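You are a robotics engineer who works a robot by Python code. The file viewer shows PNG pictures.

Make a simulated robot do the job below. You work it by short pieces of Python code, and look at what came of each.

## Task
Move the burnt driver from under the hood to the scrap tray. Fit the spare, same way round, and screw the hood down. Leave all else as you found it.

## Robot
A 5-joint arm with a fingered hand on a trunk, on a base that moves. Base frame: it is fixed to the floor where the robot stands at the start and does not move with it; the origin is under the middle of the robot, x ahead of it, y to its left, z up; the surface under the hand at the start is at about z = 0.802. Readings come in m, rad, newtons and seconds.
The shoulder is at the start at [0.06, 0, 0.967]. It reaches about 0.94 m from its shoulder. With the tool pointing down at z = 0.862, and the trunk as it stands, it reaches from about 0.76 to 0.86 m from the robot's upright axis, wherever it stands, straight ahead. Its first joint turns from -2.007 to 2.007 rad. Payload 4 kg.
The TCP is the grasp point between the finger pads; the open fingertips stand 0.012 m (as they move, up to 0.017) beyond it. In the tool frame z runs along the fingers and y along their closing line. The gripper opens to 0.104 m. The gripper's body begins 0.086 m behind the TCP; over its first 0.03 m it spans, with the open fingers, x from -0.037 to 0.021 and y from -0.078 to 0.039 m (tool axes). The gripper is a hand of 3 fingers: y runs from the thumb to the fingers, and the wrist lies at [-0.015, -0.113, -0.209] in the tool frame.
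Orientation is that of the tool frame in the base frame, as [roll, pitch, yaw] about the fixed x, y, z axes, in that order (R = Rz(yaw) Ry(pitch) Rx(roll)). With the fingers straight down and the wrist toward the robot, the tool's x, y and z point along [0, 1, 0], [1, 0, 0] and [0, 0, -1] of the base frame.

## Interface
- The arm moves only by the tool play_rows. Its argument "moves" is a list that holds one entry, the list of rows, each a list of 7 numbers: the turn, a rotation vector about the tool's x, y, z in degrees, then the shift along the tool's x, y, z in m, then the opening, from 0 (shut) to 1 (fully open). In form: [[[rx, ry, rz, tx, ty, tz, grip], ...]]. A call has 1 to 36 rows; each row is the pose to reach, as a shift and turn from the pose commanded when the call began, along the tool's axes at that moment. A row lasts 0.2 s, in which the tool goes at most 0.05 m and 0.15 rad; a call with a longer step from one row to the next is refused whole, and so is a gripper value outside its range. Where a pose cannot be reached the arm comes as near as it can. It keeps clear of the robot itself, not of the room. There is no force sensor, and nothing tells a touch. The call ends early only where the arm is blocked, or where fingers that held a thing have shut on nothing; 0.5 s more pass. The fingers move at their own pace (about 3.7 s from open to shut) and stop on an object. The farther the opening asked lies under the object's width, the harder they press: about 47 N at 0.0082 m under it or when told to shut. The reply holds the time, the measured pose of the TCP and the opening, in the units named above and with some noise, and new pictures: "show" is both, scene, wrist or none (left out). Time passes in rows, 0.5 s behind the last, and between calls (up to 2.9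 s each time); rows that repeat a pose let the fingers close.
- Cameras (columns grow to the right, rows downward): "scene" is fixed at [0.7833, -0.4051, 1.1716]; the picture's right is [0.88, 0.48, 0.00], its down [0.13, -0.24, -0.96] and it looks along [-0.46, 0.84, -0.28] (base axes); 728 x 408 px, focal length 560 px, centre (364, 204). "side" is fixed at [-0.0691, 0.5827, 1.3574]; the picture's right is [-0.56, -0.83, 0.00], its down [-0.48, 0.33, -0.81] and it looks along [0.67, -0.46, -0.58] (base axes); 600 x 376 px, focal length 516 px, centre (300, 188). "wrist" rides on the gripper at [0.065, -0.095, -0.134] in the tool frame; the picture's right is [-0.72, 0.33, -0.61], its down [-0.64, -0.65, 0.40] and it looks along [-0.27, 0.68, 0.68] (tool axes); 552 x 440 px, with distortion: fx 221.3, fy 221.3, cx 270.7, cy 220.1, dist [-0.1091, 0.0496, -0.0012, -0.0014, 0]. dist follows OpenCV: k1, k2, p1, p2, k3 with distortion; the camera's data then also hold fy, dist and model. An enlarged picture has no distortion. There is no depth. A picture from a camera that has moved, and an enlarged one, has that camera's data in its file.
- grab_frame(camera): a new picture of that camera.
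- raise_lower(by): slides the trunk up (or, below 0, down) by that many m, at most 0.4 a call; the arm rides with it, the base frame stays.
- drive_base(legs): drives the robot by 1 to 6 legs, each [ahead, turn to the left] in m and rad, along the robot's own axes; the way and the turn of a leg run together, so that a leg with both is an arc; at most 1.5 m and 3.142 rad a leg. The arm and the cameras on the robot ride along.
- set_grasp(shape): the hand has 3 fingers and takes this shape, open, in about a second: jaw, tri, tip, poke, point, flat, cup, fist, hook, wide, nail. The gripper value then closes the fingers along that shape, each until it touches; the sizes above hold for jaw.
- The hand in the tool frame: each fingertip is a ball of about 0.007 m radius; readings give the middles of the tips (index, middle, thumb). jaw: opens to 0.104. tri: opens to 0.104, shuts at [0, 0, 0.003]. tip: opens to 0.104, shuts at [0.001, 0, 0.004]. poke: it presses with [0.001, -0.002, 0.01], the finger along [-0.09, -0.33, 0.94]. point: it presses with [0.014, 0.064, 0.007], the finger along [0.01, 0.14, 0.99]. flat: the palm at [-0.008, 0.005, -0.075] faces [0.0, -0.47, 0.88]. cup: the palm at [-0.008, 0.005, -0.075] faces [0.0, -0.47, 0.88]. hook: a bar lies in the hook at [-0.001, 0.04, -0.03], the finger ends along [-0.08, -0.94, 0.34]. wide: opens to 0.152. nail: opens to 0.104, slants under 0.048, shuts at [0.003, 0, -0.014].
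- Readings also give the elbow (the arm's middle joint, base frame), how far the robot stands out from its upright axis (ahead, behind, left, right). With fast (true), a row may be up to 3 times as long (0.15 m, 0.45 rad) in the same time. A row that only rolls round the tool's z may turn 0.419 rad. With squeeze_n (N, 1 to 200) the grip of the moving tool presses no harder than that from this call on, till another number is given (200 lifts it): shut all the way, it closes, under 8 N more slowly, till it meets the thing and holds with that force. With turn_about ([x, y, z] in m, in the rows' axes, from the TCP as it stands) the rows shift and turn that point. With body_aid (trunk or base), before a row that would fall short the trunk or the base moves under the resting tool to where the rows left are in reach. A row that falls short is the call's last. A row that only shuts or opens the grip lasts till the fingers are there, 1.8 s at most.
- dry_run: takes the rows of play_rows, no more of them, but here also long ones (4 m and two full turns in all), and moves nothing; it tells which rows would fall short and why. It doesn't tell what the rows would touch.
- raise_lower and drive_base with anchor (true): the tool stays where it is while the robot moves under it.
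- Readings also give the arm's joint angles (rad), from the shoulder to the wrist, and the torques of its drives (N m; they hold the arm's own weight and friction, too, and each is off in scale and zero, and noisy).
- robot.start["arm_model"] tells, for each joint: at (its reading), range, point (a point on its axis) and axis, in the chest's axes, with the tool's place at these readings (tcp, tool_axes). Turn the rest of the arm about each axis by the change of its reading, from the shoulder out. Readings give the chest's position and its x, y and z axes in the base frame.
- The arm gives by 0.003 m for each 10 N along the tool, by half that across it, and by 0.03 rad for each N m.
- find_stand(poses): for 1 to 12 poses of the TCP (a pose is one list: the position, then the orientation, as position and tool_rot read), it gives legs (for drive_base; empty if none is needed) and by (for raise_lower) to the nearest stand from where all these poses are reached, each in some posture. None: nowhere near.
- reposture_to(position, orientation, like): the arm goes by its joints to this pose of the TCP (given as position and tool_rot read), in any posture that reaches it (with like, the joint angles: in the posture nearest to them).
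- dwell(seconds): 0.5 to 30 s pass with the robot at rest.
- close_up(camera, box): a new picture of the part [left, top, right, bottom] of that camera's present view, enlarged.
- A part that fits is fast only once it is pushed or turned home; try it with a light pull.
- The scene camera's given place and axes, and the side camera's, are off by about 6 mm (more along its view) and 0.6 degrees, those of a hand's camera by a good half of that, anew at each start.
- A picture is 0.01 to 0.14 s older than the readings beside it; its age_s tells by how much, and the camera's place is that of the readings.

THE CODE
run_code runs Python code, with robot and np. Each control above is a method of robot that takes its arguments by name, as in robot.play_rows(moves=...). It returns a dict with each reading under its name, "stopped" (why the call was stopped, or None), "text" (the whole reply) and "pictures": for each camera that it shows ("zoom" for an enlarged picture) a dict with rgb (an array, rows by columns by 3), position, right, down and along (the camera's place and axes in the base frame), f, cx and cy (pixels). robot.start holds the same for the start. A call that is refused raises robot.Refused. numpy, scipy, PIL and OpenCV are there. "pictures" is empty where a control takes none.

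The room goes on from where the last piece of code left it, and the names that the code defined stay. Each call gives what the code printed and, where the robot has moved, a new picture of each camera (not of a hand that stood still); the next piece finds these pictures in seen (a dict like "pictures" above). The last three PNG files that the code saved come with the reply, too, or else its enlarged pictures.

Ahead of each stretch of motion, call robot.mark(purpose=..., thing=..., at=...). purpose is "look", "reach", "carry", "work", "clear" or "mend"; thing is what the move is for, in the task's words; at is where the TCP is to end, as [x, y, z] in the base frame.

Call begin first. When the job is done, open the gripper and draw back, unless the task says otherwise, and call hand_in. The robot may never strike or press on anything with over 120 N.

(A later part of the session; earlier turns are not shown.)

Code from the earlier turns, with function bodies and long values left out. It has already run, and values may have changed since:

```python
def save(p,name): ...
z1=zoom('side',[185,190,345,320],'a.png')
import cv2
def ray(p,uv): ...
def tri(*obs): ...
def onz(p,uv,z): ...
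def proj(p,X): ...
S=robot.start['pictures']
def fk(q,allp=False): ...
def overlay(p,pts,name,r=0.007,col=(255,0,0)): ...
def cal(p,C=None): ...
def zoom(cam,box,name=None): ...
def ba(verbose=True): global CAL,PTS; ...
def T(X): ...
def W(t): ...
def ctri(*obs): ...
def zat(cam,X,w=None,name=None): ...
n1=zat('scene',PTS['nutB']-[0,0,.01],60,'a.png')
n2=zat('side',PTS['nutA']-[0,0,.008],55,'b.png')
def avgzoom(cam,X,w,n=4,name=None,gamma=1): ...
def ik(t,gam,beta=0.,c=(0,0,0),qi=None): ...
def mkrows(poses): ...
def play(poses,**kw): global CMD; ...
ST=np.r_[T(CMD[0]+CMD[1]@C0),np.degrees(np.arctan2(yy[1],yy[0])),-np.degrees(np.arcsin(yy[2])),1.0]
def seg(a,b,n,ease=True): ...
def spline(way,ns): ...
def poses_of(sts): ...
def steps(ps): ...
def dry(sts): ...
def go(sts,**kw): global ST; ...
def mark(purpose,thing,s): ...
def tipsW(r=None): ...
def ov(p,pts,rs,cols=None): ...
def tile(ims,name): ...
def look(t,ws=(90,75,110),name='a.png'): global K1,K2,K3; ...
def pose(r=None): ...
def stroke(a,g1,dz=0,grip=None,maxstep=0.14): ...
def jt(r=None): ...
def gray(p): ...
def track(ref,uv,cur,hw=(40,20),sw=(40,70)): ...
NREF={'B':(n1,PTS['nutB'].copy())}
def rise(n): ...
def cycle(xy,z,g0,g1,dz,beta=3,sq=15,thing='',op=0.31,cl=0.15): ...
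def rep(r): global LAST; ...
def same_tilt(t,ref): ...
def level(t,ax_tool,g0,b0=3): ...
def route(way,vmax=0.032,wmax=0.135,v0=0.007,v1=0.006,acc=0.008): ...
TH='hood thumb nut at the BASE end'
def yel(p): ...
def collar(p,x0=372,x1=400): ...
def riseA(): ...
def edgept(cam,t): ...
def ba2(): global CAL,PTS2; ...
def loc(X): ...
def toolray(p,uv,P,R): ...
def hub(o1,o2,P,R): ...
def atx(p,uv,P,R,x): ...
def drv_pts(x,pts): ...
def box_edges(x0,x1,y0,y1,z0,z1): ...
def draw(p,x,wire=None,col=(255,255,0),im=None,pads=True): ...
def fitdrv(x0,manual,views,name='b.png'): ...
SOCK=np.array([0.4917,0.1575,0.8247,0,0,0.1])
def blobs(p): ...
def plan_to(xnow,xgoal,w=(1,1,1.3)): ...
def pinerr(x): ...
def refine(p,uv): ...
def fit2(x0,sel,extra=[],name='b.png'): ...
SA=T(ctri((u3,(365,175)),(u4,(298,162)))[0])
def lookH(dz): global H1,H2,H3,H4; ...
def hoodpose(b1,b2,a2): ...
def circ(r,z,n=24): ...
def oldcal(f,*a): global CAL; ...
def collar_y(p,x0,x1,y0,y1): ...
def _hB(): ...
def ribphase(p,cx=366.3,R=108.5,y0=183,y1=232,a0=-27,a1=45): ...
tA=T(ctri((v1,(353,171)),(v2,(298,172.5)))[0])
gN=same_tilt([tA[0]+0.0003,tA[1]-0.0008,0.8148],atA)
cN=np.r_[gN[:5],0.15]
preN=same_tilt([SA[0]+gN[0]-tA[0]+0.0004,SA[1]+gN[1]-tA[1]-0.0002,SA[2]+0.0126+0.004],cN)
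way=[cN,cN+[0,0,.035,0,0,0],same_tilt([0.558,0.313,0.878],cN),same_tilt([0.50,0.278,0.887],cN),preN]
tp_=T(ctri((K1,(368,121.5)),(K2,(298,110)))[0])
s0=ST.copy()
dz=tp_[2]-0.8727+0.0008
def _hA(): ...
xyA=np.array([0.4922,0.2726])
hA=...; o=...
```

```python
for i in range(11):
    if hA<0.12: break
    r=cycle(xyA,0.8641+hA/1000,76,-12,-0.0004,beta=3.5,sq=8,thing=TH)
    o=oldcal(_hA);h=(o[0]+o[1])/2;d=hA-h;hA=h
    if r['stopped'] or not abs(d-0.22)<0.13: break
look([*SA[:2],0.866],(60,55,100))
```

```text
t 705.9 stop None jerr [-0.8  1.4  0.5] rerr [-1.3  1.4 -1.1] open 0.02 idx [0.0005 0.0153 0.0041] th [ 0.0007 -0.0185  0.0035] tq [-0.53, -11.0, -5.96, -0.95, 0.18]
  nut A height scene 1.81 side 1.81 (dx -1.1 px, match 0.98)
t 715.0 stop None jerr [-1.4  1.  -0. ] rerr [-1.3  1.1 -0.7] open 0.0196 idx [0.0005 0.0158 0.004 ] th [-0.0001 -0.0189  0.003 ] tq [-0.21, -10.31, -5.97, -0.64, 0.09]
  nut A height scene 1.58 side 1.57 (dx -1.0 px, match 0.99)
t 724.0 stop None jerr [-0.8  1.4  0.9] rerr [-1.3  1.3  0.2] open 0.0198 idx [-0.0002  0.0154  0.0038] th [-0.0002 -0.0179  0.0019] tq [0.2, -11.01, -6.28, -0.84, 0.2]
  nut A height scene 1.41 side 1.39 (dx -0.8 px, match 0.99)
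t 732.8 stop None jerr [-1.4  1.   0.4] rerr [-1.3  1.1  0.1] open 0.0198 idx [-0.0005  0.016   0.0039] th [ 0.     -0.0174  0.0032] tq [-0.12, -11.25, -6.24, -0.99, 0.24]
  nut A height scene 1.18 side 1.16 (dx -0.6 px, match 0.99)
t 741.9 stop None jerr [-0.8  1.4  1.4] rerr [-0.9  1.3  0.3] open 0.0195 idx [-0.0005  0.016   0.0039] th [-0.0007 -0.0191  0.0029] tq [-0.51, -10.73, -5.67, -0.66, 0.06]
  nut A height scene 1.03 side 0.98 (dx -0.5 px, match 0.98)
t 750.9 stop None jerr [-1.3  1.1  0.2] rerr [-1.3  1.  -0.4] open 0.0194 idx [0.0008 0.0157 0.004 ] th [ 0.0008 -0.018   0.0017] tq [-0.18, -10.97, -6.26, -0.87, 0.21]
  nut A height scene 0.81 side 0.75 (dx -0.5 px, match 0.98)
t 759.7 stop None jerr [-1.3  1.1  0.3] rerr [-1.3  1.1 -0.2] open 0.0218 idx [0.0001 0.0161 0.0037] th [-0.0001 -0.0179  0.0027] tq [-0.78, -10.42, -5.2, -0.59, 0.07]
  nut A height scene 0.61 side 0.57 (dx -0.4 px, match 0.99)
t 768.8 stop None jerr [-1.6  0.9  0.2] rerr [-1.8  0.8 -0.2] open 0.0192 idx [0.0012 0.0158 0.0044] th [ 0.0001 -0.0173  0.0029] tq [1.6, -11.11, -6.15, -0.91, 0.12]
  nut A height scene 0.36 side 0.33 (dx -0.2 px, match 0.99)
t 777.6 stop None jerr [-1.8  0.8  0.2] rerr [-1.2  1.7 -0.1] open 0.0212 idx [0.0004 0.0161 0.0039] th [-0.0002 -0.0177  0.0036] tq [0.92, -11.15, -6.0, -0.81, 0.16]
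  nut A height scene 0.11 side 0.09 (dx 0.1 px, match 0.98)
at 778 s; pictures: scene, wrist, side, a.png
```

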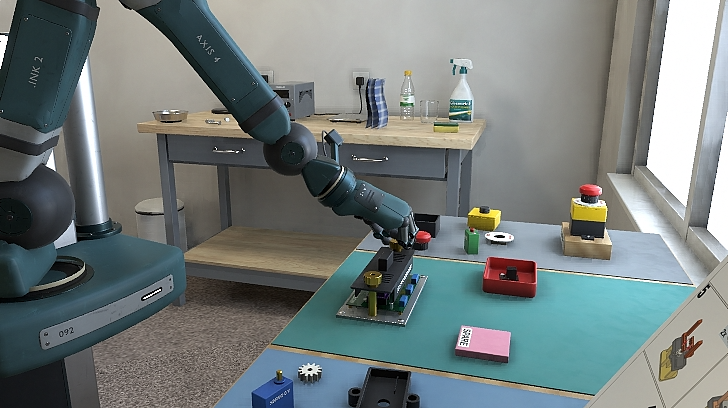

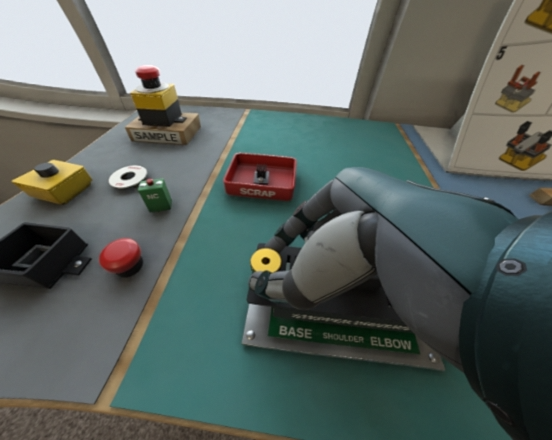

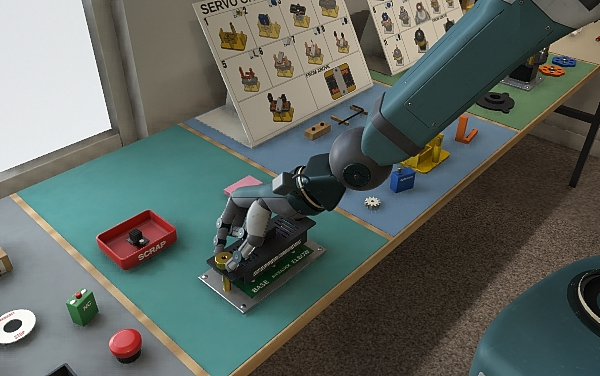

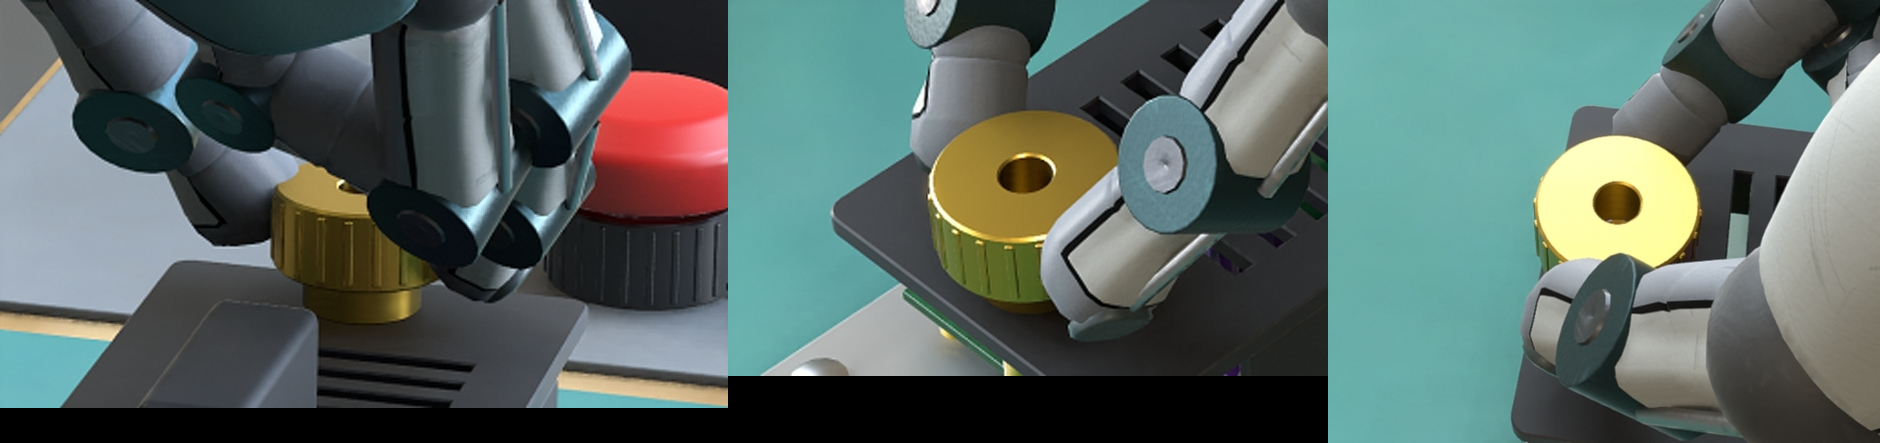

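```python
r=cycle(xyA,0.8642,76,-12,-0.0003,beta=3.5,sq=13,thing=TH)
o=oldcal(_hA);hA=(o[0]+o[1])/2
look([*SA[:2],0.866],(60,55,100))
```

```text
t 786.4 stop None jerr [-1.7  0.9  0.5] rerr [-1.3  1.8  0.1] open 0.0206 idx [0.0001 0.0156 0.0032] th [ 0.0007 -0.0169  0.0027] tq [1.56, -10.51, -6.41, -0.8, 0.09]
  nut A height scene -0.03 side -0.08 (dx 0.2 px, match 0.98)
at 786 s; pictures: scene, wrist, side, a.png
```

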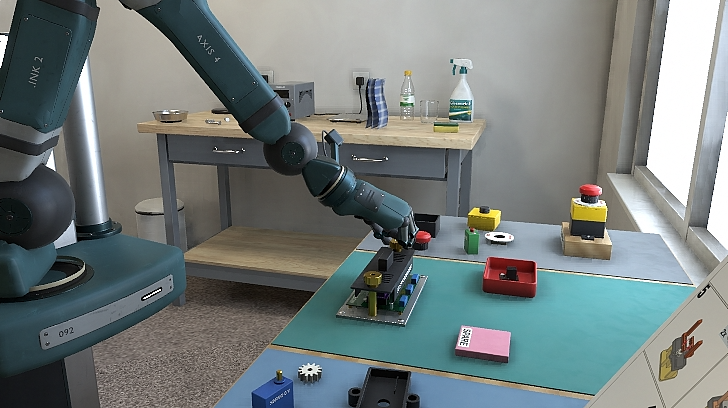

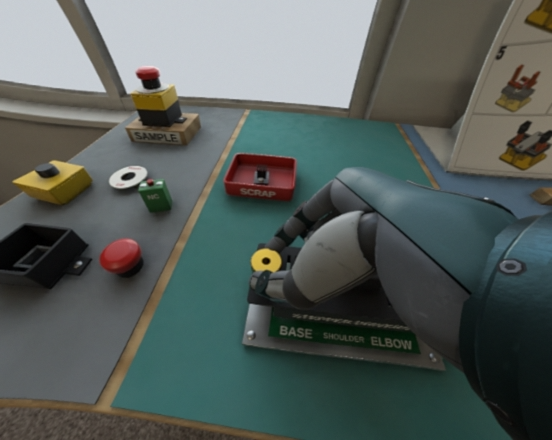

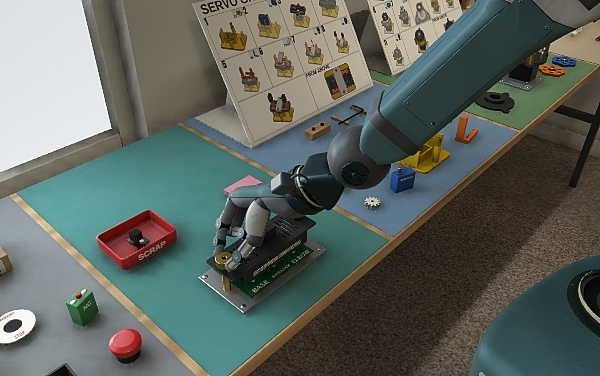

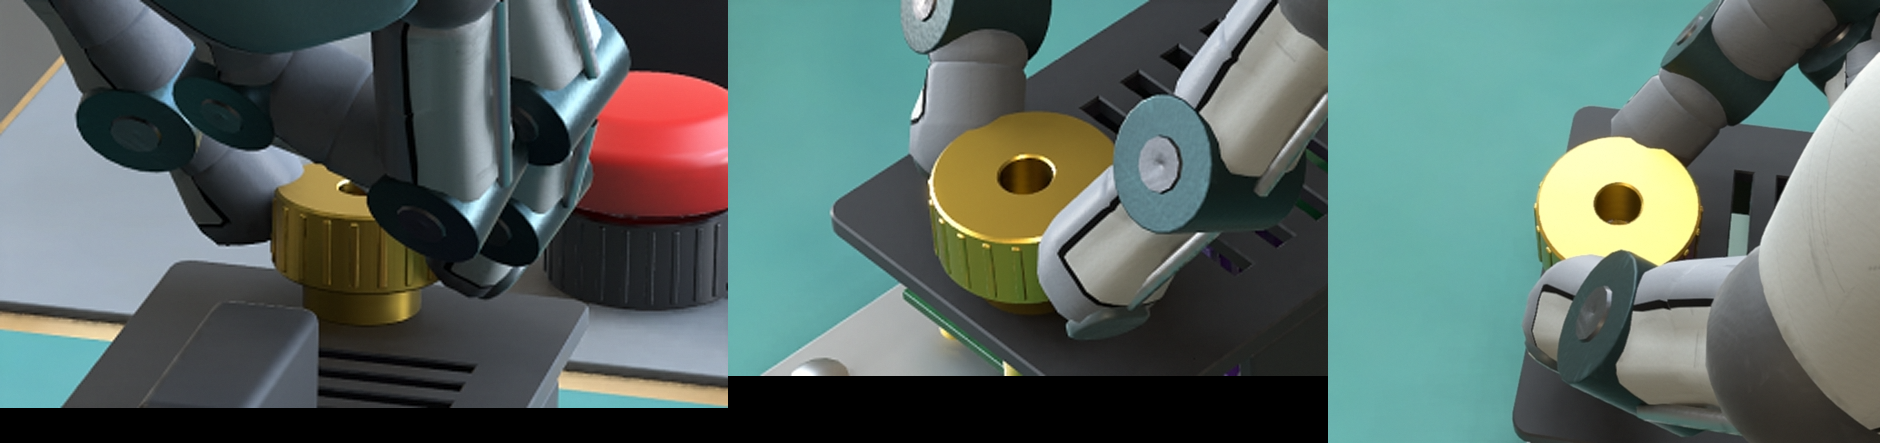

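```python
r=cycle(xyA,0.8642,42,0,-0.0002,beta=3.5,sq=12,thing=TH)
o=oldcal(_hA);hA=(o[0]+o[1])/2
look([*SA[:2],0.866],(60,55,100))
```

```text
t 792.7 stop None jerr [-2.   1.   0.8] rerr [-2.3  1.8 -0.2] open 0.0193 idx [0.     0.0166 0.0045] th [-0.0013 -0.017   0.0029] tq [-0.06, -11.36, -6.46, -0.52, 0.18]
  nut A height scene -0.09 side -0.18 (dx 0.2 px, match 0.92)
at 793 s; pictures: scene, wrist, side, a.png
```

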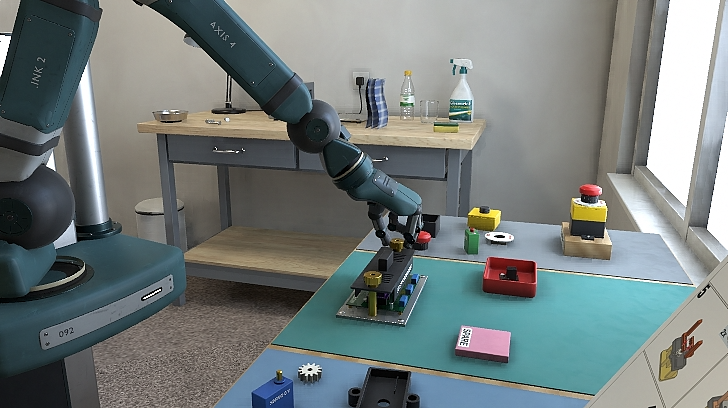

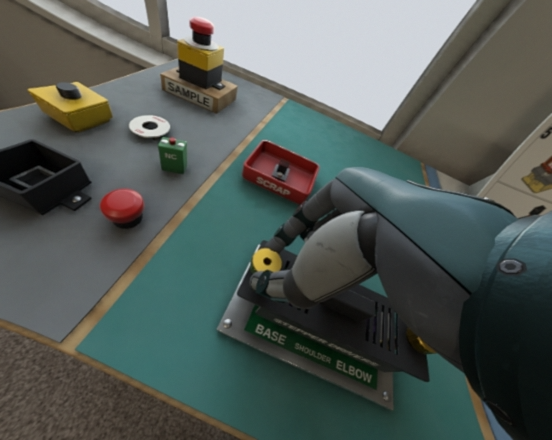

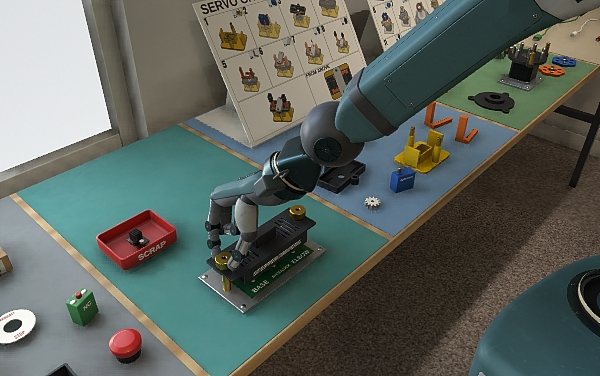

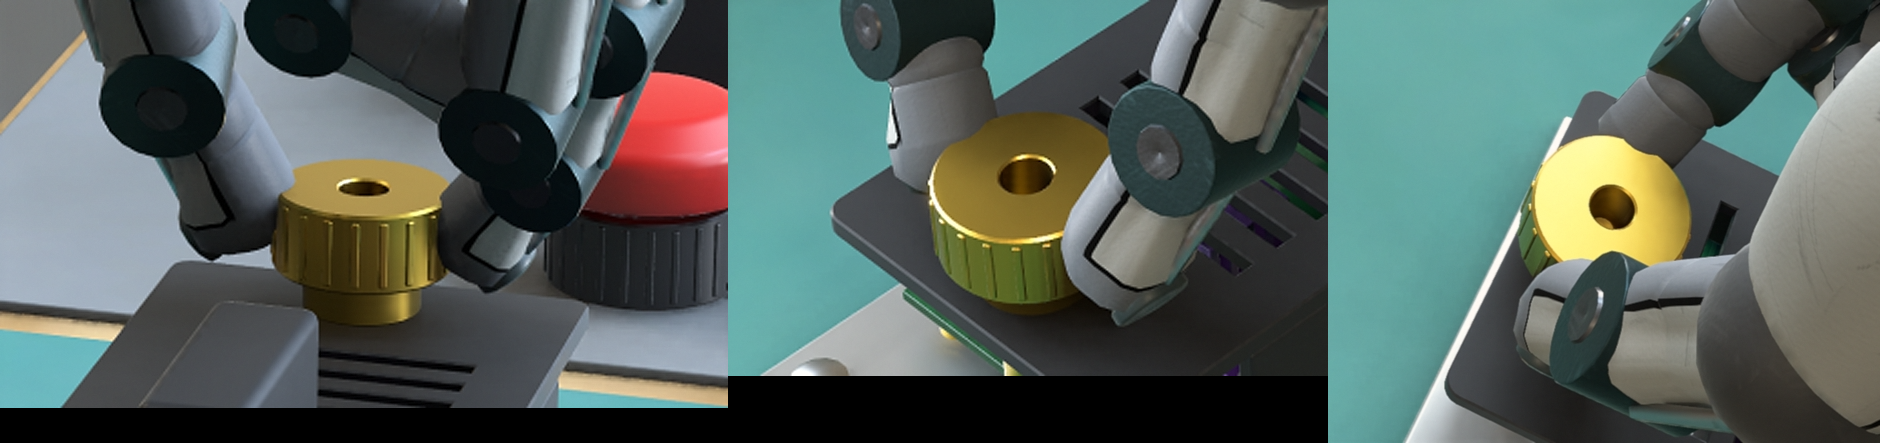

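```python
op=ST.copy();op[5]=0.36
end=np.r_[0.492,0.25,0.985,10,2,1.0]
mark('clear',TH,end)
pth=route([op,op+[0,0,.025,1,0,0],end],v0=.003,v1=.003,acc=.004,vmax=.02,wmax=.09)
for s in pth[1:]: s[5]=1.0
go([op]+pth)
oldcal(rise,'B');oldcal(rise,'A');oldcal(_hA);oldcal(_hB)
e1=zoom('side',[185,190,345,320]);e2=zoom('scene',[320,225,450,335]);tile([z1['rgb'],e1['rgb'],e2['rgb']],'a.png')
e3=oldcal(avgzoom,'scene',W([0.495,0.15,0.825]),50,4,None,0.55);e4=zat('side',W([0.672,0.305,0.815]),90)
tile([draw(e3,SOCK,box_edges(-15,15,-11,11,0,0)),e4['rgb']],'b.png')
fs=robot.grab_frame(camera='side')['pictures']['side'];fc=robot.grab_frame(camera='scene')['pictures']['scene']
tile([np.clip(np.abs(np.asarray(a['rgb']).astype(float)-np.asarray(b['rgb']))*3,0,255) for a,b in((fs,S['side']),(fc,S['scene']))],'c.png')
```

```text
t 796.1 stop None jerr [0.  0.6 0.8] rerr [-1.1  1.2 -0.5] open 0.0969 idx [0.0003 0.0586 0.0012] th [ 0.0005 -0.0592  0.0019] tq [-0.1, -9.45, -7.47, -0.51, 0.04]
  nut B rise mm -0.05 side mm 0.02 match 0.99
  nut A rise mm -0.05 side mm 0.02 match 0.98
  nut A height scene -0.04 side -0.05 (dx 0.2 px, match 0.99)
  nut B height scene -0.04 side -0.05 (dx -0.0 px, match 0.95)
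at 808 s; pictures: scene, wrist, side, a.png, b.png, c.png
```

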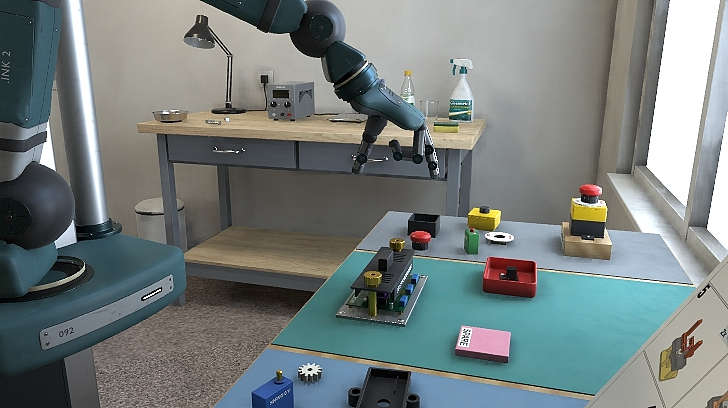

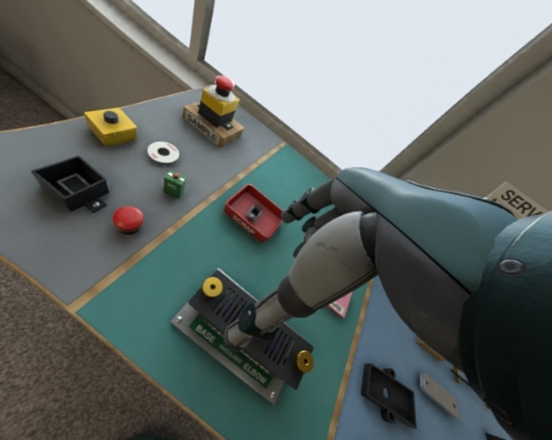

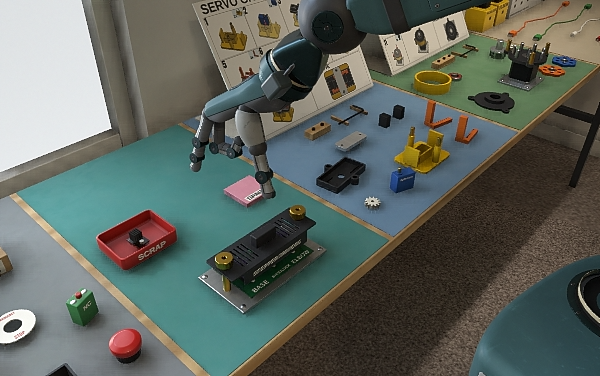

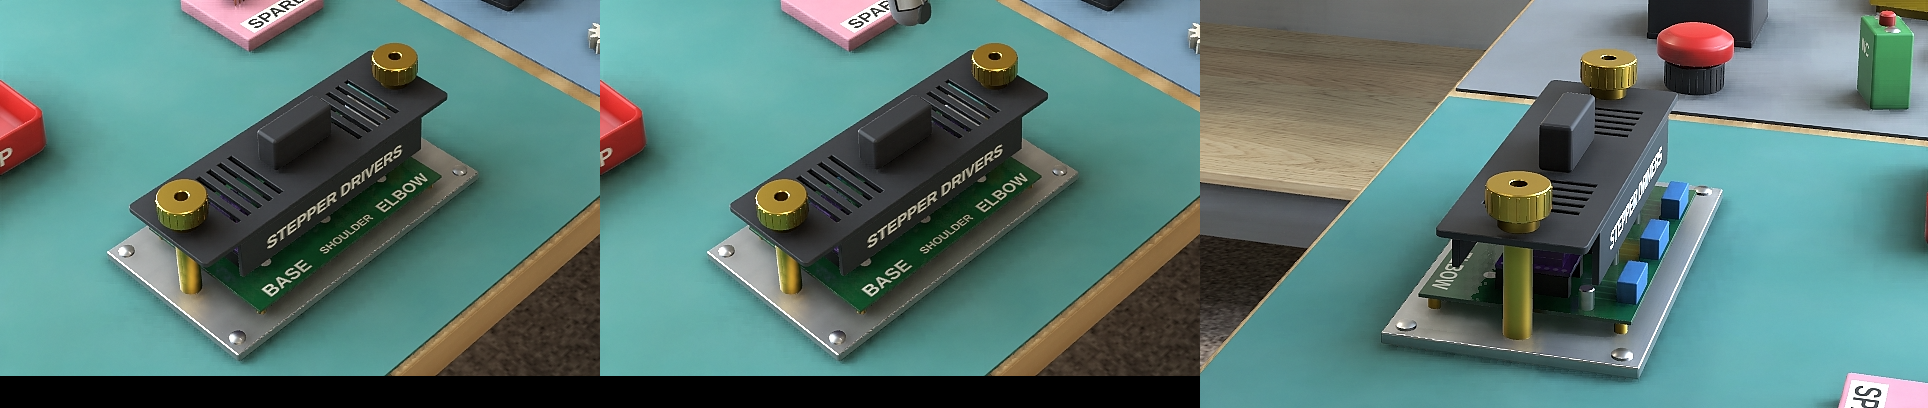

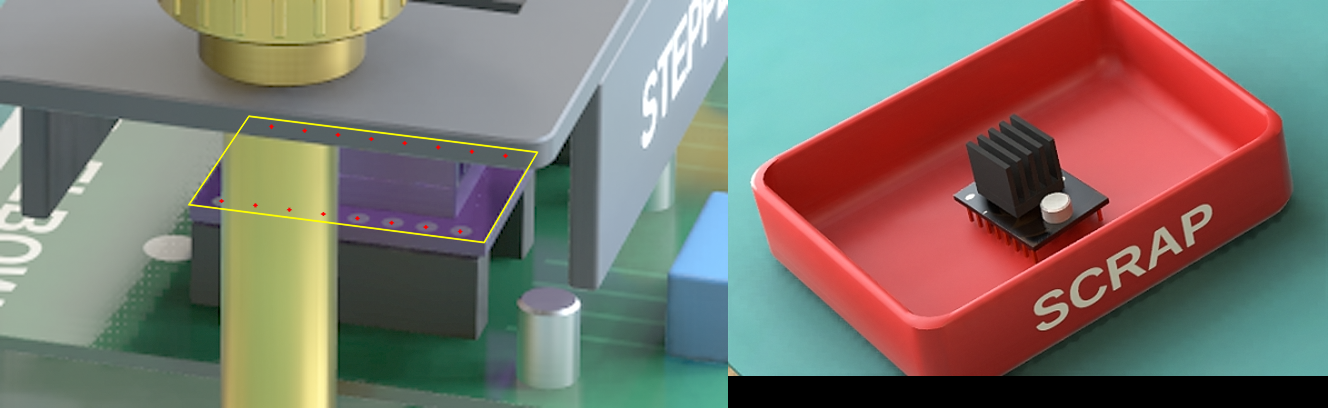

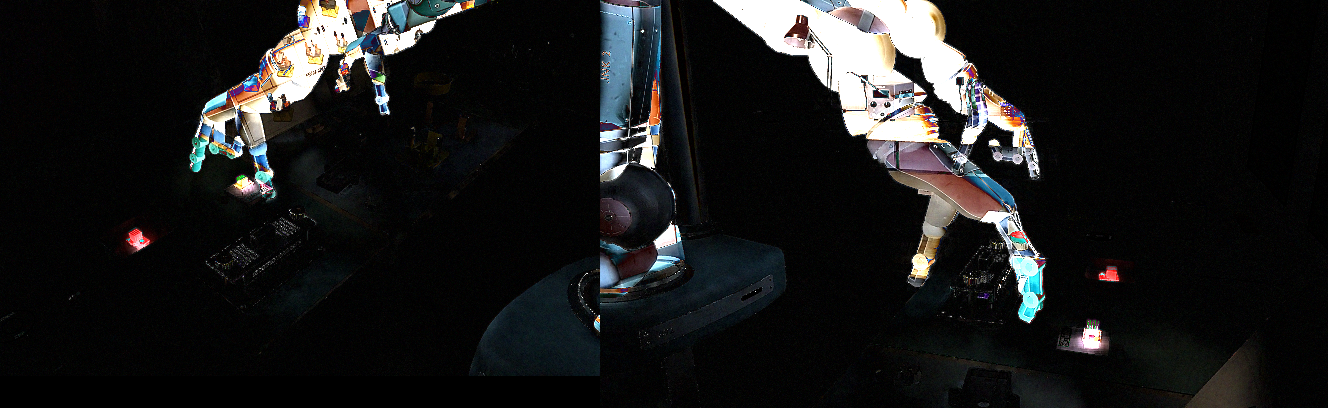

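```python
oB=oldcal(rise,'B');oA=oldcal(rise,'A');oldcal(_hA);oldcal(_hB)
tile([cv2.resize(np.asarray(x['rgb'])[60:310,230:500],None,fx=1.7,fy=1.7,interpolation=cv2.INTER_CUBIC) for x in(n1,oB[3],NREF['A'][0],oA[3])],'a.png')
```

```text
nut B rise mm -0.05 side mm 0.02 match 0.99
  nut A rise mm -0.05 side mm 0.02 match 0.98
  nut A height scene -0.03 side -0.05 (dx 0.2 px, match 0.99)
  nut B height scene -0.04 side -0.05 (dx -0.1 px, match 0.95)
at 813 s; pictures: a.png
```

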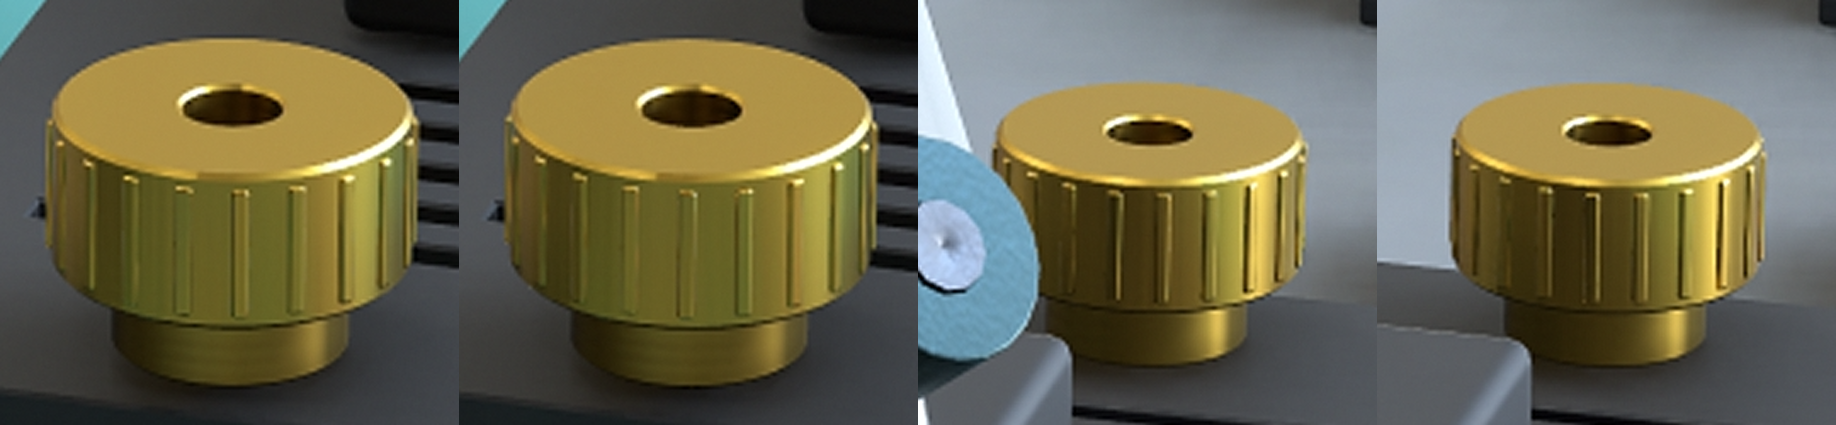

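Request:
hand_in()

```text
Handed in.
```

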